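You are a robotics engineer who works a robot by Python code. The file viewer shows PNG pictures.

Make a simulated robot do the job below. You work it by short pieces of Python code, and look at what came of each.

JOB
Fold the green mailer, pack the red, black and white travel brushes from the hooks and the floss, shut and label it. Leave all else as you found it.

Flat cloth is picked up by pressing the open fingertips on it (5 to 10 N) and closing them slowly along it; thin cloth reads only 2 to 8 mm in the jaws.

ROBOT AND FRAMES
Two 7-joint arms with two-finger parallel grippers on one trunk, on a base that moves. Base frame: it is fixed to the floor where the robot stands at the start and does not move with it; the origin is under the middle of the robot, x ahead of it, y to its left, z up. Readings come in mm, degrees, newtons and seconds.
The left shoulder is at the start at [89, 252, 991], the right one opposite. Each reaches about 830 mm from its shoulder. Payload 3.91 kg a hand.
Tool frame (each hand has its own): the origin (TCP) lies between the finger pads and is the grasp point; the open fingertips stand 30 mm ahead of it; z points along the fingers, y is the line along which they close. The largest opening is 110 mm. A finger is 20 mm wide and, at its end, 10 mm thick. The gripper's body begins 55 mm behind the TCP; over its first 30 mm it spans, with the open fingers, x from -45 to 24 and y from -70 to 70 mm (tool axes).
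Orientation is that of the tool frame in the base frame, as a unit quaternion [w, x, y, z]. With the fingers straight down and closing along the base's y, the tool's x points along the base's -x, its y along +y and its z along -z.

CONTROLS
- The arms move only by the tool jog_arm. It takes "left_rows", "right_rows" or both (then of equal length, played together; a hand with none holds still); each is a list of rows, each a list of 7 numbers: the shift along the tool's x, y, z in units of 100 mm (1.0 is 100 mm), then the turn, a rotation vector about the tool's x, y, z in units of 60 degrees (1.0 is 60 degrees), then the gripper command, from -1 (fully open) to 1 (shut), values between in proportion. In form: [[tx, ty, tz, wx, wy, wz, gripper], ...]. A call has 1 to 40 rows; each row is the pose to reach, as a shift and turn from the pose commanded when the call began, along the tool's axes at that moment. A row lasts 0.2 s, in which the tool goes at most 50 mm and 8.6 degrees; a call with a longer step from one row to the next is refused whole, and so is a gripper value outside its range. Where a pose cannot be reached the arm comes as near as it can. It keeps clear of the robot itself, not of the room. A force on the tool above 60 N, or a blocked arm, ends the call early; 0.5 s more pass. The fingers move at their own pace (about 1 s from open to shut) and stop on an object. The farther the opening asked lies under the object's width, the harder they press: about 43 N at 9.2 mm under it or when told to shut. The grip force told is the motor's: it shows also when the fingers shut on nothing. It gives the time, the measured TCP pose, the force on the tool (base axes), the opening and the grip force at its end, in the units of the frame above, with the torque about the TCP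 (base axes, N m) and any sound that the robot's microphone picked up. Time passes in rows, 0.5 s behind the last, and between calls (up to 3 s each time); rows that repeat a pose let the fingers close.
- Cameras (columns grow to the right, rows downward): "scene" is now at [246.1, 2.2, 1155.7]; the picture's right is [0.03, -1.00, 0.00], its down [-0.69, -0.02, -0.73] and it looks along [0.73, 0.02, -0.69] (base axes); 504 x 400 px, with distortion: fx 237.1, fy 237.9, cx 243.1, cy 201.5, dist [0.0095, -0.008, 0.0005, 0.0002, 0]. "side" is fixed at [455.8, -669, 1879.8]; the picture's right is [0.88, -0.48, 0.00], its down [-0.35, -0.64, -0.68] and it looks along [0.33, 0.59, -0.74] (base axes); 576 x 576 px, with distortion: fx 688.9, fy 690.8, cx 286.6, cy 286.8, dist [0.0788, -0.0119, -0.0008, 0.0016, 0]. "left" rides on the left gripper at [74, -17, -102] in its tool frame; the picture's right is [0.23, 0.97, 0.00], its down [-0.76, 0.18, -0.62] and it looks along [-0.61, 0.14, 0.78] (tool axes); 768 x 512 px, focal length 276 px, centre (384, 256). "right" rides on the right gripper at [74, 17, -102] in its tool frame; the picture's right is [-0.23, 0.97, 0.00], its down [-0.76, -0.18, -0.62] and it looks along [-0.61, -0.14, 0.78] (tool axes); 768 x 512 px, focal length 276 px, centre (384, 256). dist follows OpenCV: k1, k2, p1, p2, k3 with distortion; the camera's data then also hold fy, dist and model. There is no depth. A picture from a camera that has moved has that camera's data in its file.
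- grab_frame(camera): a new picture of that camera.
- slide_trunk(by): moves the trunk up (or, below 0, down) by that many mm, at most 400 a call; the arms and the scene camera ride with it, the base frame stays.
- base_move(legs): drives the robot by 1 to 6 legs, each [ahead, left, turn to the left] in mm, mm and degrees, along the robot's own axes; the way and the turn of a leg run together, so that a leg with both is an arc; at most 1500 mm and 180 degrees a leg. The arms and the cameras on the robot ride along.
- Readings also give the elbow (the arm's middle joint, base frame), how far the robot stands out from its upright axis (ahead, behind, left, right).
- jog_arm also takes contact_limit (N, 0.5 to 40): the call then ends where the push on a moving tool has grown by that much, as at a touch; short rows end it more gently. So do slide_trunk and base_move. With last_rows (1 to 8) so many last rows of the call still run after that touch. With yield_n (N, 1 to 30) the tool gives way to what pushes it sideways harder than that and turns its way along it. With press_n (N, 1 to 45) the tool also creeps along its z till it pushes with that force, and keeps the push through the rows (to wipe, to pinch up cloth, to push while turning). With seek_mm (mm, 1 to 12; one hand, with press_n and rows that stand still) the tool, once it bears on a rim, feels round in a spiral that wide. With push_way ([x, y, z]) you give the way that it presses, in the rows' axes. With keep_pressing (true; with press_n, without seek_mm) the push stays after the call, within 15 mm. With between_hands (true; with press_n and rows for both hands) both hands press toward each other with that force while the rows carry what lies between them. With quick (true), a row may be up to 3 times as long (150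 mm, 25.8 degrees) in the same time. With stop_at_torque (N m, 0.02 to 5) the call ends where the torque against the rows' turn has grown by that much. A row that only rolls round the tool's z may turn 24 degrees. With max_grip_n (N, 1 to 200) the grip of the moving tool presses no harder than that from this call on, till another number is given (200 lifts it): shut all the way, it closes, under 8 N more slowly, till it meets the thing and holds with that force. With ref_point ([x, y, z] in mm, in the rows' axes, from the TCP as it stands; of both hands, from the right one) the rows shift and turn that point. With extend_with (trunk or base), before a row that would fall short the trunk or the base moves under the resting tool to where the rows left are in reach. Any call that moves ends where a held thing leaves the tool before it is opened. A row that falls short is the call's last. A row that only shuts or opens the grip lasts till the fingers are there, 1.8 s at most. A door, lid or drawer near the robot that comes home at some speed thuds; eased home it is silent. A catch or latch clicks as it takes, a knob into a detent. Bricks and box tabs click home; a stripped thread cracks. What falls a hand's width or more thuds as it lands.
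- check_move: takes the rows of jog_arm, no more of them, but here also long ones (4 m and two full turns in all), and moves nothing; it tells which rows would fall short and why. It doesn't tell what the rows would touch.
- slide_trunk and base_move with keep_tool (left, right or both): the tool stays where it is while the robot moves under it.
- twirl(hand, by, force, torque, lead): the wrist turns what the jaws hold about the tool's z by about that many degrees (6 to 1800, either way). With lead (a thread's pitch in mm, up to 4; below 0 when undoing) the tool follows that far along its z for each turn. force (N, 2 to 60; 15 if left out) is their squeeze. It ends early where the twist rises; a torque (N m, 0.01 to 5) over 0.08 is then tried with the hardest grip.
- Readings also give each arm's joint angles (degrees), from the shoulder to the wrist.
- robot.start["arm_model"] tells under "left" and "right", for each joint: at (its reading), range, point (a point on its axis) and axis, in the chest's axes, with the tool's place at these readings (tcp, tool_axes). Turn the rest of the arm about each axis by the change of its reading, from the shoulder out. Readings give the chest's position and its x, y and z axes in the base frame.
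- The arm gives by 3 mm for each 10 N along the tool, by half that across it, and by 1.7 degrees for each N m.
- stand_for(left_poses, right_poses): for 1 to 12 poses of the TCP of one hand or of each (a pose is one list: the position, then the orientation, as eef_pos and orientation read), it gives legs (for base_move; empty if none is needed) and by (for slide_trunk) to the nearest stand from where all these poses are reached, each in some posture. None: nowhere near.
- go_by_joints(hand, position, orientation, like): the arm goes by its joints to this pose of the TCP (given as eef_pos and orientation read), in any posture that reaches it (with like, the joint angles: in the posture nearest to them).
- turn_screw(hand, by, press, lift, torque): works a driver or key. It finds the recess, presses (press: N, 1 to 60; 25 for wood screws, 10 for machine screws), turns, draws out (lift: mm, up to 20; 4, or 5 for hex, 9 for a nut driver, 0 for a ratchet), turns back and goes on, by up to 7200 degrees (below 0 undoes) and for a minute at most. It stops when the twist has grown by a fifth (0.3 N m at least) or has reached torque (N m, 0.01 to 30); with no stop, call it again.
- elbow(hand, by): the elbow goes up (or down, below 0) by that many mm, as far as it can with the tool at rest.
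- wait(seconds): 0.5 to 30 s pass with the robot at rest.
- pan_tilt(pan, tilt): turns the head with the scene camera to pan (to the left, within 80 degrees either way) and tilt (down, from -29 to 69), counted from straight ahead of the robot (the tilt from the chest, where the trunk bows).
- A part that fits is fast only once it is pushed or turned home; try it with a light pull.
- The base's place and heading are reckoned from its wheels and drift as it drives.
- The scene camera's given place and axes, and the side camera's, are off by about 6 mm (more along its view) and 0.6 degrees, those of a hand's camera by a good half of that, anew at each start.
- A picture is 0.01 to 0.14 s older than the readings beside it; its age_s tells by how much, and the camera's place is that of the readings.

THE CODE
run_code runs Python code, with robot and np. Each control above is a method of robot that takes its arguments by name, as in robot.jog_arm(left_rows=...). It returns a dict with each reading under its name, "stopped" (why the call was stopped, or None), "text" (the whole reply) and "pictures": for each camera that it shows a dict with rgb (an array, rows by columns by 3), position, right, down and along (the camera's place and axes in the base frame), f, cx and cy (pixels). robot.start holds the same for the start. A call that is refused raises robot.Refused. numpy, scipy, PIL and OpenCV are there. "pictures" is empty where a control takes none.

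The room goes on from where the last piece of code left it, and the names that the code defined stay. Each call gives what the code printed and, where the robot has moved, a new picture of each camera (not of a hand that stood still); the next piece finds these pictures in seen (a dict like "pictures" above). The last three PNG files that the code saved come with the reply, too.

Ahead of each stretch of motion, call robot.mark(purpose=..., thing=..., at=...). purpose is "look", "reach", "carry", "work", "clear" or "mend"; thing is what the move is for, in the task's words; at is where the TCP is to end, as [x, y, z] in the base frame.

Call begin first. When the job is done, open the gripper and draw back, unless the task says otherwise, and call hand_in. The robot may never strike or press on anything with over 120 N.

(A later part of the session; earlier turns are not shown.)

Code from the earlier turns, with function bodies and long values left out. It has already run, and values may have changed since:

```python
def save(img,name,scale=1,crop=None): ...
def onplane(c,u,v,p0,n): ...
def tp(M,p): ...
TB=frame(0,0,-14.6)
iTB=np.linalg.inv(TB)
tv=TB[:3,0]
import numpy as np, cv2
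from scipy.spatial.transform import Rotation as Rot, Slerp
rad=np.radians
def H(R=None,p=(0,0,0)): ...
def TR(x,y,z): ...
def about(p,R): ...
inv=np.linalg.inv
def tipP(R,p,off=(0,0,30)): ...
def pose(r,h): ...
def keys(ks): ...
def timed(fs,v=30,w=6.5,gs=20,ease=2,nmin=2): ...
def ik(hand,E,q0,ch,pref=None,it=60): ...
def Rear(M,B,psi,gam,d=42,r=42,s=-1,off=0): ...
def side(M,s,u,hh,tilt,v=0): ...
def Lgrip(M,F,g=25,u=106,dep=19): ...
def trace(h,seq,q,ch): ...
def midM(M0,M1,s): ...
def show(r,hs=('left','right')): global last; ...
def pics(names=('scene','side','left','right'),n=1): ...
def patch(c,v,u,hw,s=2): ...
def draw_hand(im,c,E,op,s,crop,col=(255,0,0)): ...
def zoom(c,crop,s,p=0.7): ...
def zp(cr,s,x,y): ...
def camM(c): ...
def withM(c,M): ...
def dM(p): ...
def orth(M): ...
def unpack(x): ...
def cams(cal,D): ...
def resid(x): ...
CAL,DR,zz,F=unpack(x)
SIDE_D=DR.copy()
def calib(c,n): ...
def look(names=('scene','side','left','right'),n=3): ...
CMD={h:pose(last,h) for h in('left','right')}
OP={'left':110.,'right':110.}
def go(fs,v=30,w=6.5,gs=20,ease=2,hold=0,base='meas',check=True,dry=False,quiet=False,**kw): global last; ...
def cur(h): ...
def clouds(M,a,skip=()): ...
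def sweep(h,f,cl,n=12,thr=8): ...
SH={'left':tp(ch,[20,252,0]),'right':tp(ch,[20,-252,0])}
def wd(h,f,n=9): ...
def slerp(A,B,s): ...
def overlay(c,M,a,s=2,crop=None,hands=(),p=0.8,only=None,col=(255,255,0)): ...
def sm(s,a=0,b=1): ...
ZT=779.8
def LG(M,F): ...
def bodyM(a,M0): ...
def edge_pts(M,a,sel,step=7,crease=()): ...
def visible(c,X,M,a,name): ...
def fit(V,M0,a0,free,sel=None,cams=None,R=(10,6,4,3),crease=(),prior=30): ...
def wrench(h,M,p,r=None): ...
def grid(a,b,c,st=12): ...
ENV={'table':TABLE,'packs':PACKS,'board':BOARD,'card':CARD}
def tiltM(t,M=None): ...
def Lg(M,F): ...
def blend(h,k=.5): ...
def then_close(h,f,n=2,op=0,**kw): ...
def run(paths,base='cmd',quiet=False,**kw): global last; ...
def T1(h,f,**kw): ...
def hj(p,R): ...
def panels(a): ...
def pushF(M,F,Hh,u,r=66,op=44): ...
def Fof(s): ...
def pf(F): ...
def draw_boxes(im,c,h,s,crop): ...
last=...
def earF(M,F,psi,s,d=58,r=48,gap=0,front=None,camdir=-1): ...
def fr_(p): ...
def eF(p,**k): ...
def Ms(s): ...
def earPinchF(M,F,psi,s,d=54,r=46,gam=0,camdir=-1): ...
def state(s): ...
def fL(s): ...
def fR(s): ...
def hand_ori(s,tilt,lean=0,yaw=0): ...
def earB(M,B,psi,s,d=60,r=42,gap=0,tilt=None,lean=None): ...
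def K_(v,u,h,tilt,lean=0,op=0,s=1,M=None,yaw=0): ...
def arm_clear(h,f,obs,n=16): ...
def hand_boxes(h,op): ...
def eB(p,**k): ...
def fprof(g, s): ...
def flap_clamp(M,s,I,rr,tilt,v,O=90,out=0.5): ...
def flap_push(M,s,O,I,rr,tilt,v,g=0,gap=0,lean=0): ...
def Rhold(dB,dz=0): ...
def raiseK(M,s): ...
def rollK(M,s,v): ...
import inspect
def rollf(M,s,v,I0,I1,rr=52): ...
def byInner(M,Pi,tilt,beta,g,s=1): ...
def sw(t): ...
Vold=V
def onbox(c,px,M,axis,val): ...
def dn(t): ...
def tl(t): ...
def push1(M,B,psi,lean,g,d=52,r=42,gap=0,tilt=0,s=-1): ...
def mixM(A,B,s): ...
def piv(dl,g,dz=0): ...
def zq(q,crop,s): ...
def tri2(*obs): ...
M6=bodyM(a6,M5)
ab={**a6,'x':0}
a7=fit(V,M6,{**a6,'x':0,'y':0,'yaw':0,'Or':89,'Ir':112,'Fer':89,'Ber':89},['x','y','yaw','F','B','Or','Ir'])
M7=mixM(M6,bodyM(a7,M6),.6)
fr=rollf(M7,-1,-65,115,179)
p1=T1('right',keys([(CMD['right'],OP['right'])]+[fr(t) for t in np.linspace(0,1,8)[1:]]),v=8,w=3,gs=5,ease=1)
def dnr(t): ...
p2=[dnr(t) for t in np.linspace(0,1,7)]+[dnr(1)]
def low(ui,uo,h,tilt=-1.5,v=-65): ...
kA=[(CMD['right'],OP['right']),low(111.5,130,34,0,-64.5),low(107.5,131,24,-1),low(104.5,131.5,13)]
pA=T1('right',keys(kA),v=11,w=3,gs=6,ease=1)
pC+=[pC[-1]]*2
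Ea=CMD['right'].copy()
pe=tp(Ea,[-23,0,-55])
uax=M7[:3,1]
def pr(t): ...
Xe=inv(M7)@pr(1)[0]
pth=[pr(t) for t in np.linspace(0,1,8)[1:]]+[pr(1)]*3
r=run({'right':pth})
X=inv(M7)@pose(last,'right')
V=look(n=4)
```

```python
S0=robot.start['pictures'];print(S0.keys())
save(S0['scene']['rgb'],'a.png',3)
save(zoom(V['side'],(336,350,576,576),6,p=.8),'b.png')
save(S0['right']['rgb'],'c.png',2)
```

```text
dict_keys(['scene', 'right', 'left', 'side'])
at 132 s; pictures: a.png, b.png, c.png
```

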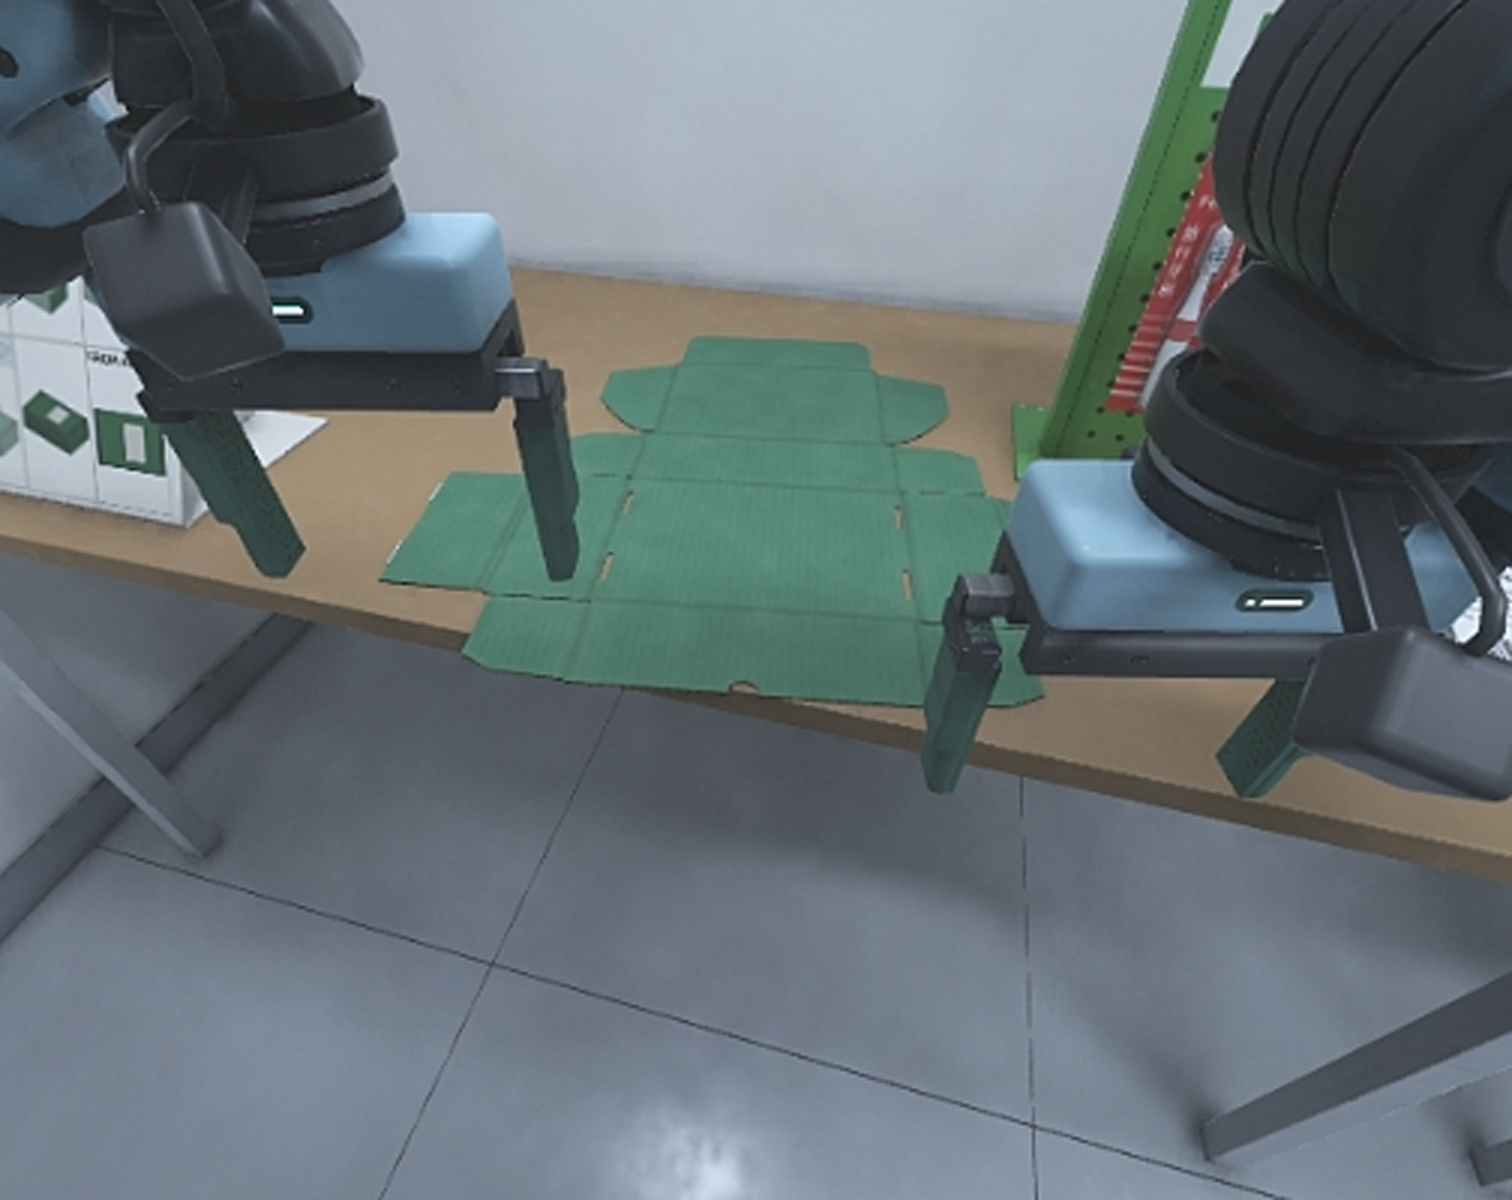

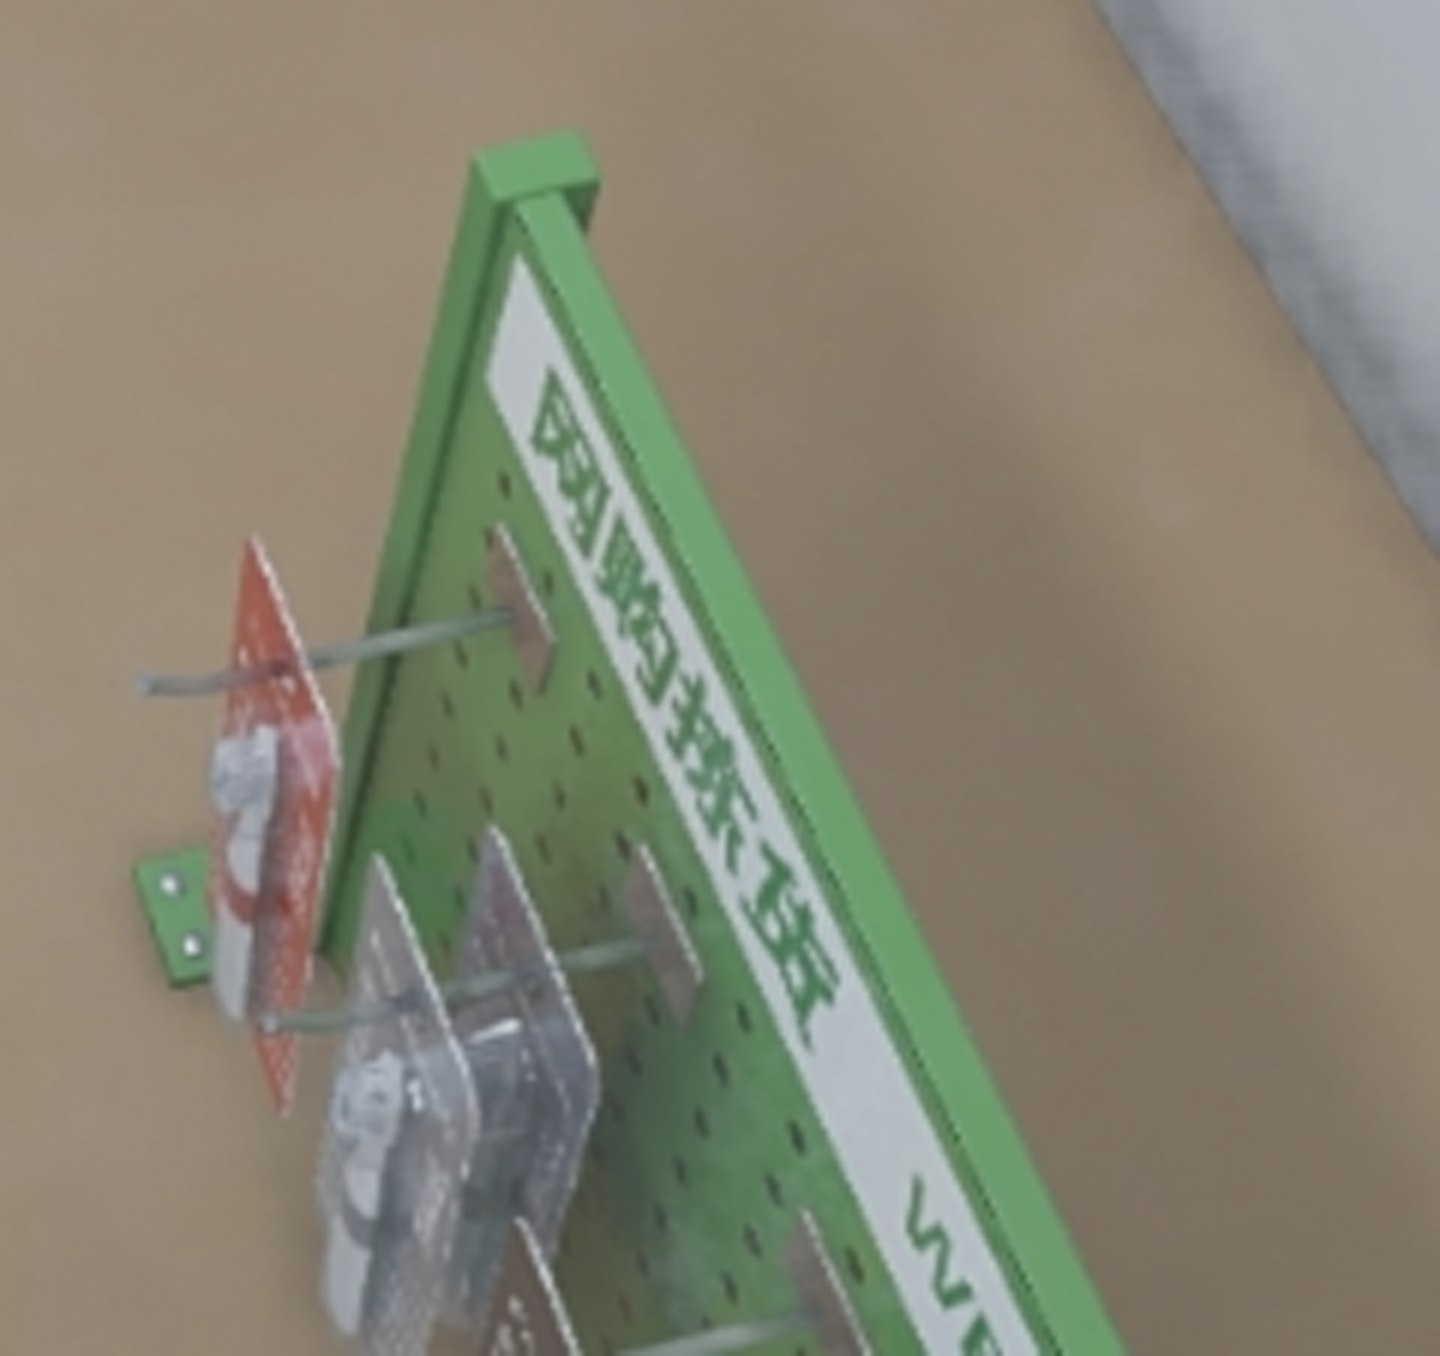

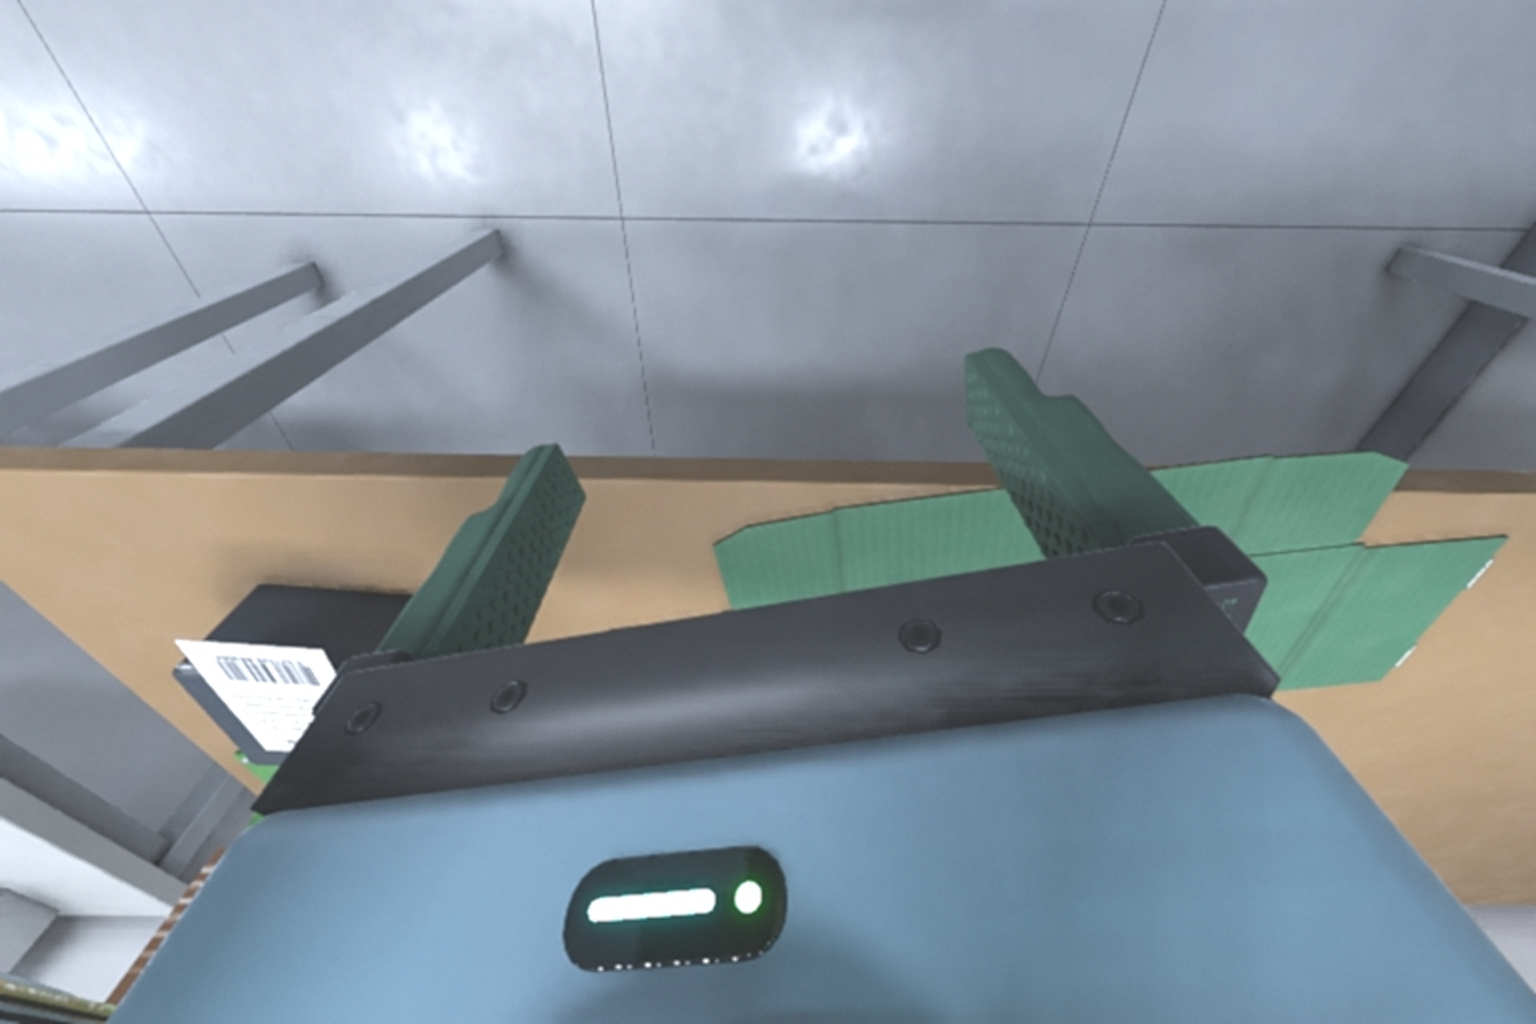

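```python
print({h:tp(iTB,SH[h]).round(0) for h in SH})
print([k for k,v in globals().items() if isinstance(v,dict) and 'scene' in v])
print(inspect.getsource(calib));print(SIDE_D, {k:np.round(v,2) for k,v in CAL.items()} if isinstance(CAL,dict) else CAL)
for k,X in ENV.items(): Y=np.array([tp(iTB,x) for x in X[::7]]);print(k,Y.min(0).round(0),Y.max(0).round(0))
print(robot.start['arm_model']['right'])
```

```text
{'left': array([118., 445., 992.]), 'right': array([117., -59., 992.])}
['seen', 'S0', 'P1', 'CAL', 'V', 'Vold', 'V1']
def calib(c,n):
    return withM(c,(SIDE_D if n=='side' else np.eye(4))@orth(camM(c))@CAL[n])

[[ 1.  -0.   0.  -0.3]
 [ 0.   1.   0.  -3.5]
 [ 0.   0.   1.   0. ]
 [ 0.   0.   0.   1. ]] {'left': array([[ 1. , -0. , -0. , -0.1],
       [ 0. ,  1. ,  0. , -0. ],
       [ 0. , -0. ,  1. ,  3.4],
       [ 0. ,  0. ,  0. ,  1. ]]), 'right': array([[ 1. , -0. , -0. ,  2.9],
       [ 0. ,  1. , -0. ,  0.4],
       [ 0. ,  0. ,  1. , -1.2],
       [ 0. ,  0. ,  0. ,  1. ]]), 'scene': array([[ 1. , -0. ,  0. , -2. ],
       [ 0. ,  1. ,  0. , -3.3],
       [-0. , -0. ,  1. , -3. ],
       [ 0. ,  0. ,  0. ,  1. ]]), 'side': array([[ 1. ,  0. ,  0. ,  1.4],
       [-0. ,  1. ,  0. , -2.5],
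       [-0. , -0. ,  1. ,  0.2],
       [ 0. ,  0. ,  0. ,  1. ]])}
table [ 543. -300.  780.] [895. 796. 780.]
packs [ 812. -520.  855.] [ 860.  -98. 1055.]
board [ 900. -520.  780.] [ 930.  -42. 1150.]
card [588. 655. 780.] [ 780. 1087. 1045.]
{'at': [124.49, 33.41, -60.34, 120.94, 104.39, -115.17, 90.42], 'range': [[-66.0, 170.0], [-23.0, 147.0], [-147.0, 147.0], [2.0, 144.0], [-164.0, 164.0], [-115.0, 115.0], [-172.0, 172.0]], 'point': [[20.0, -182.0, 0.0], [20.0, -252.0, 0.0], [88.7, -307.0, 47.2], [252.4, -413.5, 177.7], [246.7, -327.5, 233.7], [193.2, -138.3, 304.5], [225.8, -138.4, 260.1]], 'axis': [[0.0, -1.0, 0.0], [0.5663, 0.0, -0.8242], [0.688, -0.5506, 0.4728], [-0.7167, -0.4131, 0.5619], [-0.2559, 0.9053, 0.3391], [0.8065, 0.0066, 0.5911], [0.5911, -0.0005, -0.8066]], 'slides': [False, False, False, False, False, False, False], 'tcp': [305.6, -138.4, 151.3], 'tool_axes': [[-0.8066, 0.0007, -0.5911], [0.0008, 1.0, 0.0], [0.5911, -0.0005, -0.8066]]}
at 132 s; pictures: none, as the robot has not moved
```

```python
save(zoom(Vold['scene'],(350,30,504,150),9,p=.8),'a.png')
save(zoom(Vold['right'],(0,280,280,512),5,p=.7),'b.png')
save(zoom(Vold['scene'],(410,140,504,230),10,p=.7),'c.png')
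```

```text
at 132 s; pictures: a.png, b.png, c.png
```

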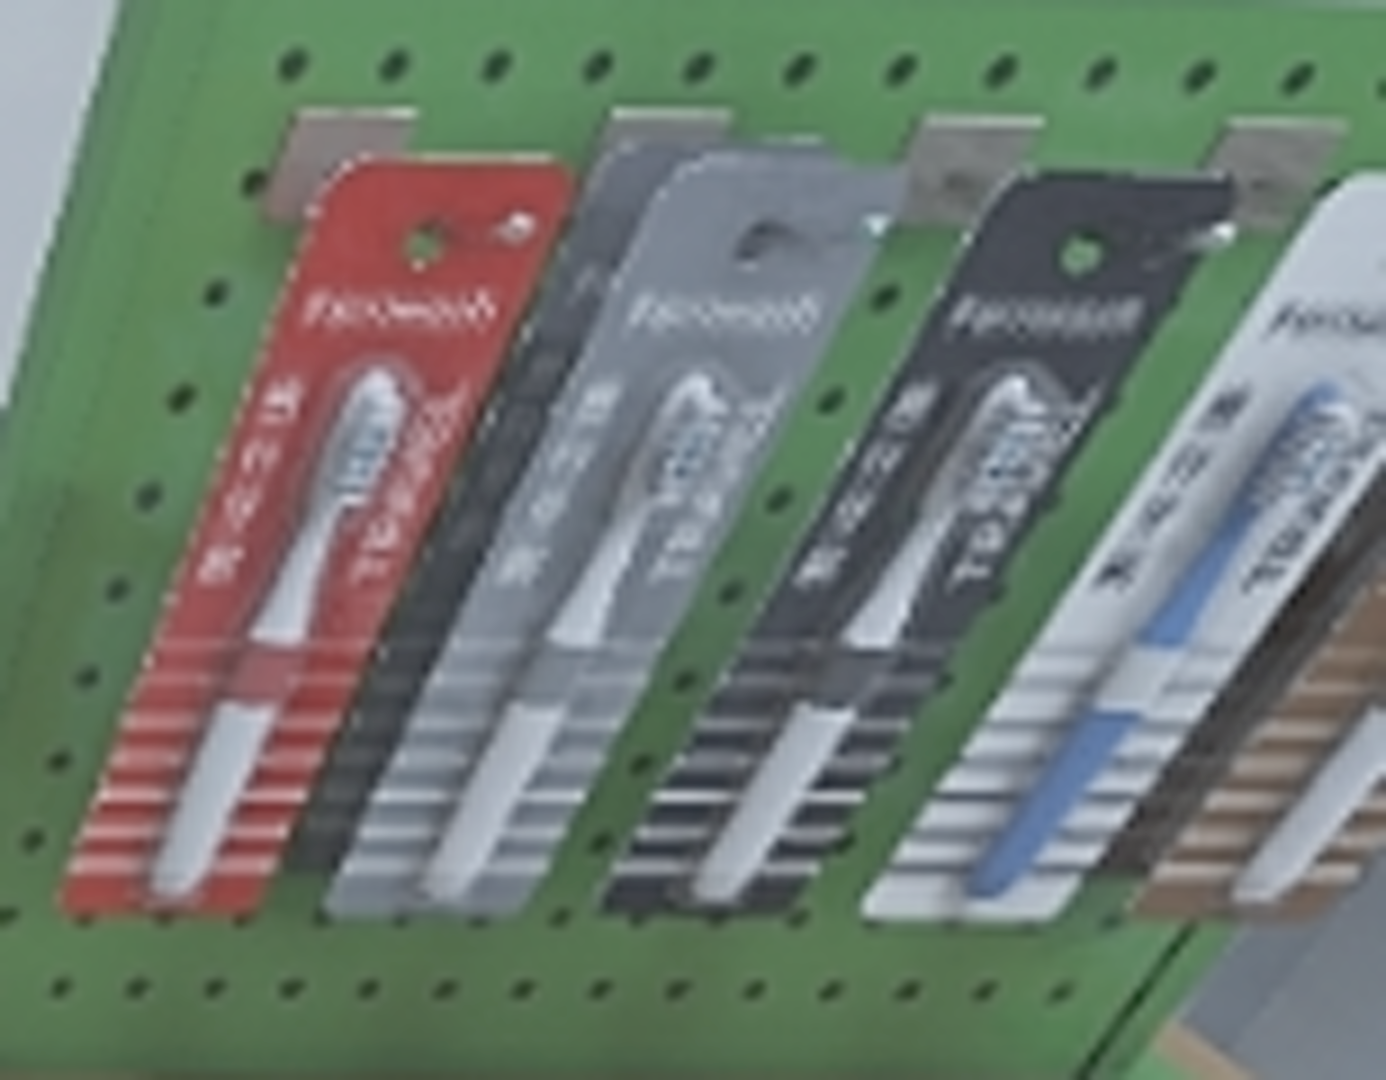

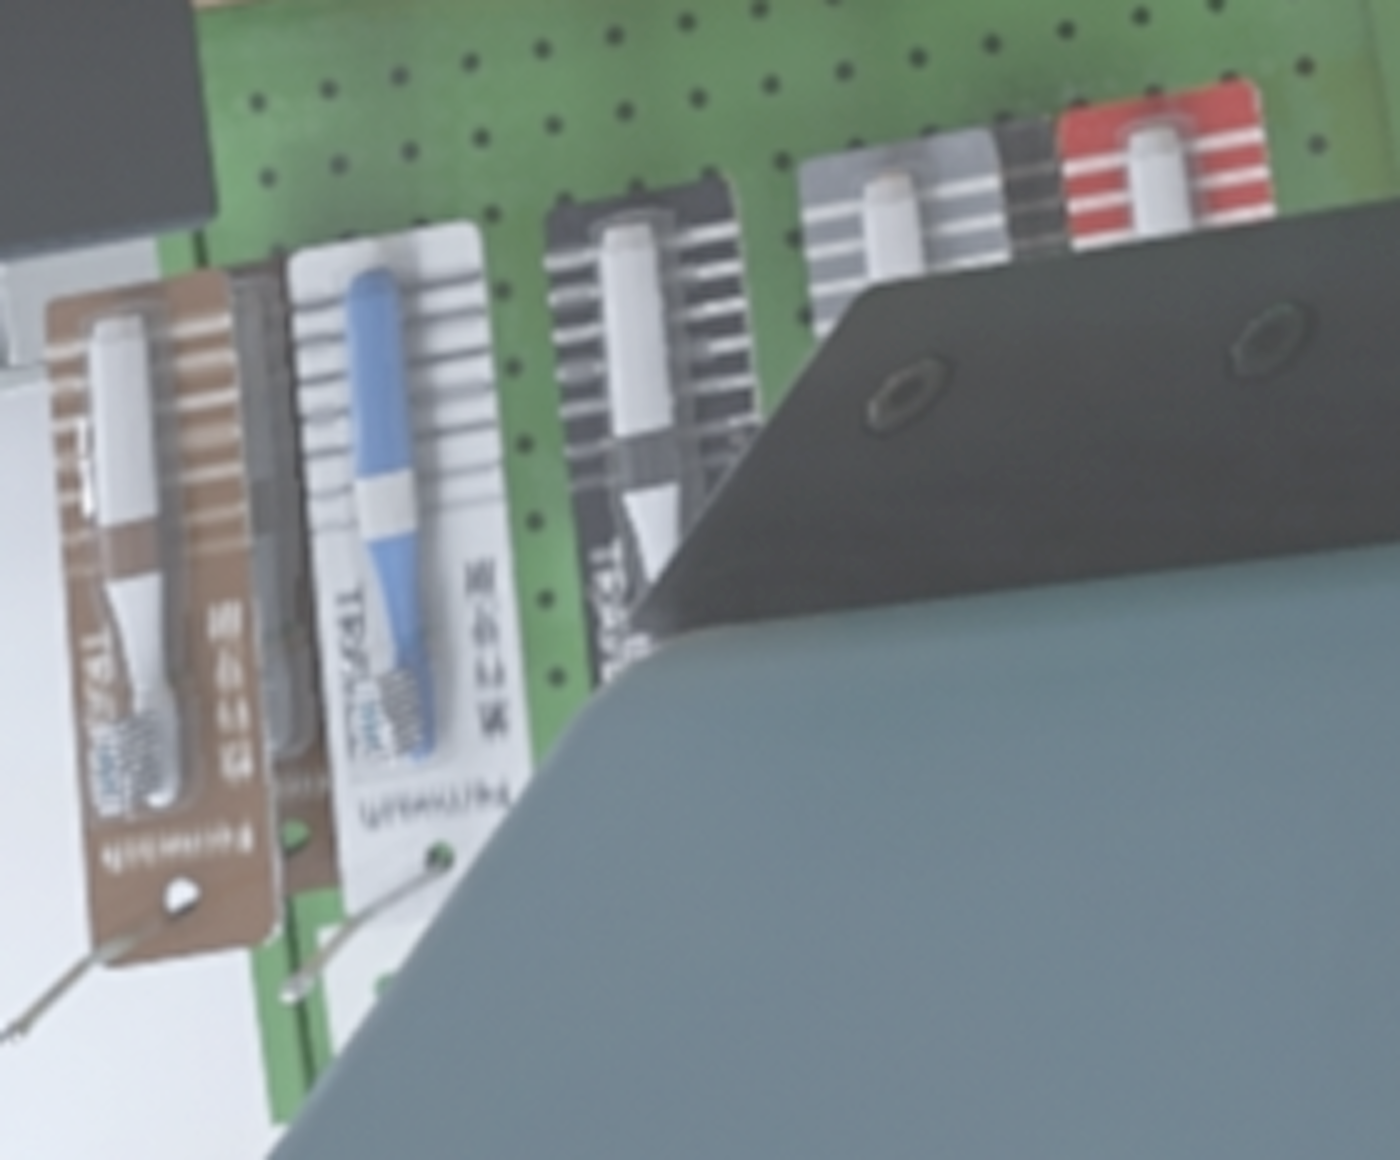

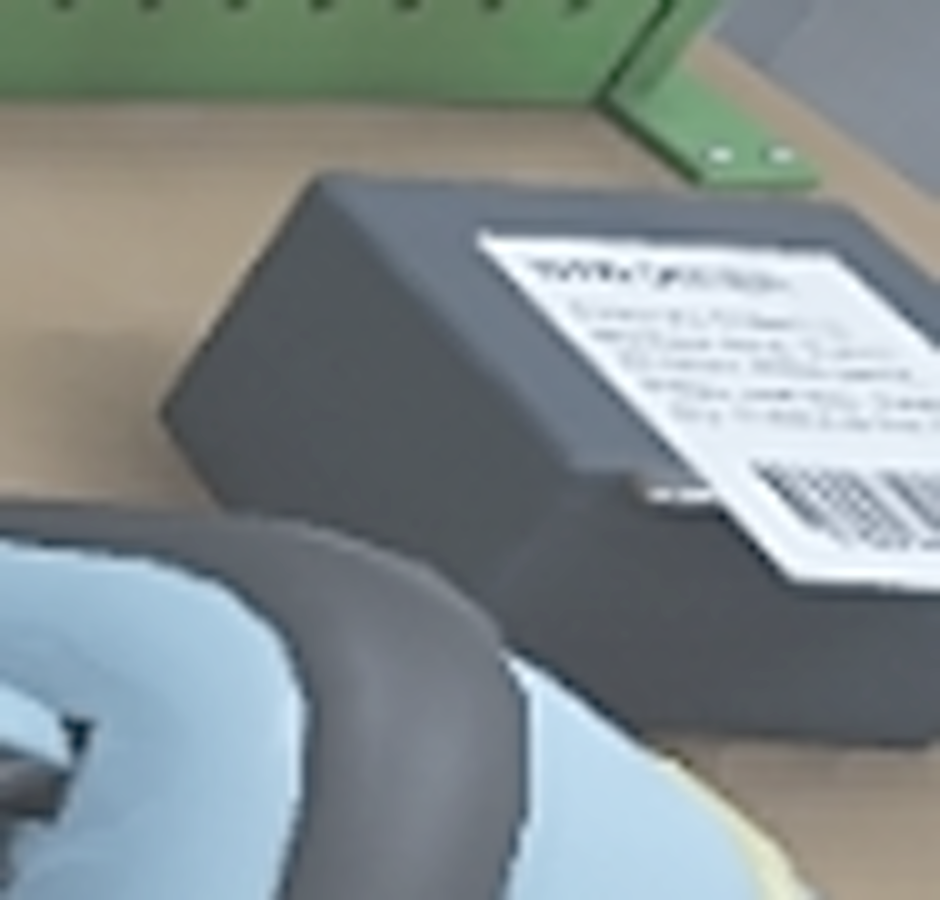

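```python
sc,rc,sd=Vold['scene'],Vold['right'],V['side']
def T2(*o): X,e=tri2(*o);return tp(iTB,X).round(1),round(e,1)
A=lambda q:(sc,zq(q,(350,30),9));B_=lambda q:(rc,zq(q,(0,280),5));C_=lambda q:(sd,zq(q,(336,350),6))
for nm,a,b in [('red BL',(55,914),(1258,77)),('red BR',(252,916),(1056,113)),('black BL',(597,913),(736,174)),('black BR',(792,915),(544,208)),('white BL',(858,918),(482,221)),('white BR',(1058,922),(287,254)),('white band top',(1168,645),(392,535)),('black band',(873,645),(651,487))]:
    print(nm,T2(A(a),B_(b)))
for nm,a,c_ in [('red tip',(517,228),(145,686)),('red hole',(428,236),(283,668)),('red TL',(345,156),(252,535)),('red TR',(582,160),(340,755)),('red BR',(252,916),(287,1118)),('grey tip',(876,226),(265,1024)),('red plate TL',(300,112),(500,523)),('red plate TR',(415,114),(556,640))]:
    print(nm,T2(A(a),C_(c_)))
print('white tip',tp(iTB,onplane(rc,*zq((292,992),(0,280),5),tp(TB,[815,0,0]),tv)) if False else onbox(rc,zq((292,992),(0,280),5),TB,0,815).round(1), onbox(rc,zq((440,862),(0,280),5),TB,0,851).round(1))
print('black tip',onbox(sc,zq((1222,236),(350,30),9),TB,0,815).round(1))
r0=calib(S0['right'],'right')
P_=lambda q:(sc,zq(q,(410,140),10))
print('label FL',T2(P_((790,580)),(r0,zq((323,648),(0,0),2))),'printer bot FL', onbox(sc,zq((162,412),(410,140),10),TB,2,ZT).round(0),[onbox(r0,zq(q,(0,0),2),TB,2,ZT).round(0) for q in[(258,585),(412,596)]])
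```

```text
red BL (array([855.8, -97. , 865.6]), np.float64(0.2))
red BR (array([ 855.2, -155. ,  865.4]), np.float64(0.5))
black BL (array([ 859.4, -256.3,  866. ]), np.float64(0.7))
black BR (array([ 859. , -313.8,  865.9]), np.float64(0.1))
white BL (array([ 857.4, -331.7,  866.3]), np.float64(0.5))
white BR (array([ 857.1, -391.1,  865.7]), np.float64(0.0))
white band top (array([ 849.1, -361.3,  948.7]), np.float64(0.3))
black band (array([ 848.6, -283.1,  947.7]), np.float64(0.3))
red tip (array([ 817.1, -126.2, 1048.5]), np.float64(0.1))
red hole (array([ 850.3, -125.3, 1040. ]), np.float64(0.1))
red TL (array([ 850.6,  -99.9, 1055.4]), np.float64(0.5))
red TR (array([ 851.1, -154.7, 1055.3]), np.float64(0.2))
red BR (array([ 858.9, -155.9,  864.3]), np.float64(0.7))
grey tip (array([ 816.7, -204.8, 1050. ]), np.float64(0.1))
red plate TL (array([ 904.9, -111.3, 1055.5]), np.float64(0.6))
red plate TR (array([ 906.2, -140.8, 1055. ]), np.float64(0.5))
white tip [ 815.  -360.9 1050. ] [ 851.  -362.3 1041.2]
black tip [ 815.  -281.2 1049.9]
label FL (array([ 605.5, -266.9,  858.3]), np.float64(1.6)) printer bot FL [ 757. -273.  780.] [array([ 638., -374.,  780.]), array([ 647., -272.,  780.])]
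at 132 s; pictures: none, as the robot has not moved
```

```python
print([onbox(sd,zq(q,(336,350),6),TB,1,-126).round(1).tolist() for q in[(145,686),(175,686),(210,685),(240,678),(283,668),(400,640),(505,617)]])
Mb=M7.copy();print(tp(iTB,Mb[:3,3]),np.degrees(np.arctan2((iTB@Mb)[1,0],(iTB@Mb)[0,0])))
EL0=pose(last,'left');ER0=pose(last,'right')
dv=48*np.array(tv)
def slide(E0,op): return lambda t:(TR(*(dv*t))@TR(0,0,-1.0)@E0,op)
Mb2=TR(*dv)@Mb
def TP(p,R): return TB@tipP(R,p)
RP=lambda pitch,yaw=0: hand_ori(-1,0,90-pitch,yaw)
def pack_grasp(tu_,back=0,z=938,pitch=22,tv_=853.5):
    R=RP(pitch);return TB@H(R,np.array([tv_,tu_,z+9.3])-R@np.array([-10,0,30]))@TR(0,0,-back)
Eg=pack_grasp(-126.3);print(tp(iTB@Eg,[0,0,30]),tp(iTB@Eg,[100,0,-94]),(iTB@Eg)[:3,:3].round(2))
ER1=slide(ER0,7.3)(1)[0];EL1=slide(EL0,0)(1)[0]
kR=[(ER1,7.3),(TR(0,0,6)@ER1,22),K_(-62,125,60,0,-6,26,s=-1,M=Mb2),K_(-66,135,112,0,8,30,s=-1,M=Mb2),(TP([650,0,935],RP(52,0)),40),(pack_grasp(-126.3,50),44)]
kL=[(EL1,0),(TR(0,0,6)@EL1,22),K_(-62,125,60,0,-6,26,s=1,M=Mb2),K_(-70,132,112,0,6,30,s=1,M=Mb2),(TP([520,430,930],hand_ori(1,0,20)),50)]
fR_,fL_=keys(kR),keys(kL)
aB={'F':86.5,'B':85,'Fel':90,'Fer':90,'Bel':90,'Ber':90,'Ol':90,'Or':90,'Il':180,'Ir':180}
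cl=clouds(Mb2,aB,skip=('Fel','Fer','Bel','Ber'))
sweep('right',fR_,{**cl,**ENV},n=14,thr=5);print('L');sweep('left',fL_,{**cl,**ENV},n=14,thr=5)
print(wd('right',fR_),wd('left',fL_),arm_clear('right',fR_,{**cl,**ENV}),arm_clear('left',fL_,{**cl,**ENV}))
```

```text
[[817.2, -126.0, 1047.9], [824.4, -126.0, 1044.7], [832.8, -126.0, 1041.3], [839.8, -126.0, 1041.4], [849.9, -126.0, 1041.5], [877.4, -126.0, 1042.1], [902.3, -126.0, 1041.6]]
[591.4 238.6 780.9] -0.8292695026111987
[ 849.8 -126.3  938. ] [ 697.3 -126.3  891.8] [[-0.4  0.   0.9]
 [ 0.   1.  -0. ]
 [-0.9  0.  -0.4]]
0.0 [('f+', 'base', 2.7), ('f-', 'base', 4.1), ('f-', 'Or', 1.4), ('F-', 'Or', 1.0), ('c-', 'Or', 0.9), ('body', 'Or', -1.4), ('conn', 'Or', -4.1), ('c+', 'Sr', -0.6), ('c-', 'Sr', 1.9), ('body', 'Sr', -2.2), ('conn', 'Sr', -5.2), ('f+', 'Ir', -2.3), ('F+', 'Ir', -2.2), ('c+', 'Ir', -1.7), ('body', 'Ir', -1.0), ('conn', 'Ir', -4.2), ('f+', 'table', 4.2), ('f-', 'table', 4.3)]
L
0.0 [('f+', 'base', 2.8), ('f-', 'base', 2.9), ('f+', 'Ol', -2.4), ('f-', 'Ol', 2.2), ('F+', 'Ol', -2.8), ('F-', 'Ol', 2.4), ('c+', 'Ol', -2.9), ('c-', 'Ol', 2.7), ('body', 'Ol', -0.3), ('conn', 'Ol', -2.6), ('c+', 'Sl', -1.8), ('c-', 'Sl', -3.2), ('body', 'Sl', -1.8), ('conn', 'Sl', -4.3), ('f-', 'Il', -4.4), ('F-', 'Il', -5.5), ('c-', 'Il', -5.2), ('body', 'Il', -0.5), ('conn', 'Il', -2.7), ('f+', 'table', 4.4), ('f-', 'table', 4.3)]
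0.08 [('conn', 'Sl', 4.4)]
[532. 517. 472. 440. 421. 417. 427. 452. 489.] [505. 504. 498. 486. 463. 441. 416. 388. 357.] {'L': (67, 0.0), 'T': (73, 0.0), 'Wr': (66, 0.0), 'Sr': (79, 0.0)} {'L': (73, 0.0), 'T': (78, 0.07), 'Wl': (73, 0.0)}
at 132 s; pictures: none, as the robot has not moved
```

```python
tt=[.08,.3,.6,.87,1]
pl=[(mixM(CMD['left'],slide(EL0,0)(0)[0],1),0)]+[slide(EL0,0)(t) for t in tt]
prr=[(mixM(CMD['right'],slide(ER0,7.3)(0)[0],1),7.3)]+[slide(ER0,7.3)(t) for t in tt]
robot.mark(purpose='carry',thing='green mailer',at=ER1[:3,3].tolist())
r=run({'left':pl,'right':prr})
kR[0]=(ER1,22);kL[0]=(EL1,22)
P,_=timed({'left':keys(kL),'right':keys(kR)},v=36,w=7,gs=20,ease=2)[:2] if False else (None,None)
res=timed({'left':keys(kL),'right':keys(kR)},v=36,w=7,gs=20,ease=2)[0]
res={'left':[(EL1,22)]+res['left'],'right':[(ER1,22)]+res['right']}
robot.mark(purpose='reach',thing='red travel brush',at=res['right'][-1][0][:3,3].tolist())
r=run(res)
V=look()
a8=fit(V,Mb2,aB,['x','y','yaw','F','B','L'],cams=['scene','side','left'])
save(V['right']['rgb'],'a.png',2)
save(overlay(V['side'],bodyM(a8,Mb2),a8,4,crop=(90,200,330,480)),'b.png')
```

```text
left 6 rows; off target (tool) [ 0.5  1.1 -1.7] [ 0.3 -0.  -0.3] q [ 132.   32.  -98.   86.  -76.   92. -127.]
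right 6 rows; off target (tool) [-1.2  0.7 -0.6] [-0.  -1.   0.1] q [ 123.   18.  -83.   79.   95. -101.   62.]
   time: 133.5
   left_eef_pos: [655.9, 207.1, 816.6]
   left_orientation: [-0.09, 0.134, 0.987, 0.013]
   left_wrist_force: [1.2, -0.1, 2.2]
   left_torque: [-0.04, 0.29, 0.16]
   left_finger_gap: 8.8
   left_finger_force: 43.1
   right_eef_pos: [592.4, -35.8, 815.5]
   right_orientation: [-0.094, 0.136, 0.986, 0.008]
   right_wrist_force: [-2.2, 0.8, 7.4]
   right_torque: [0.01, -0.37, 0.18]
   right_finger_gap: 9.5
   right_finger_force: 9.2
left 17 rows; off target (tool) [ 3.8 -0.4 -0.1] [ 0.4 -0.1  0.2] q [ 150.   56.  -90.  124.  -86.   91. -113.]
right 17 rows; off target (tool) [ 0.5 -3.3 -0.8] [ 0.5 -0.2  0.3] q [125.  51. -80.  92.  38. -50.  57.]
   time: 138.9
   left_eef_pos: [598.1, 288.1, 957.0]
   left_orientation: [0.173, 0.127, 0.976, -0.025]
   left_wrist_force: [0.9, 0.0, -0.5]
   left_torque: [0.0, -0.01, 0.02]
   left_finger_gap: 50.0
   left_finger_force: 0.2
   right_eef_pos: [717.0, -320.7, 967.8]
   right_orientation: [0.556, 0.11, 0.821, -0.073]
   right_wrist_force: [-0.5, -0.8, -0.5]
   right_torque: [0.03, 0.0, -0.02]
   right_finger_gap: 44.4
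   right_finger_force: 0.0
{'x': '2.3±0.4', 'y': '0.1±0.2', 'yaw': '0.4±0.1', 'F': '86.7±0.3', 'B': '87.7±0.4', 'L': '-3.4±0.5'} {'scene': 185, 'side': 234, 'left': 57} inl 0.83
at 139 s; pictures: scene, right, left, side, a.png, b.png
```

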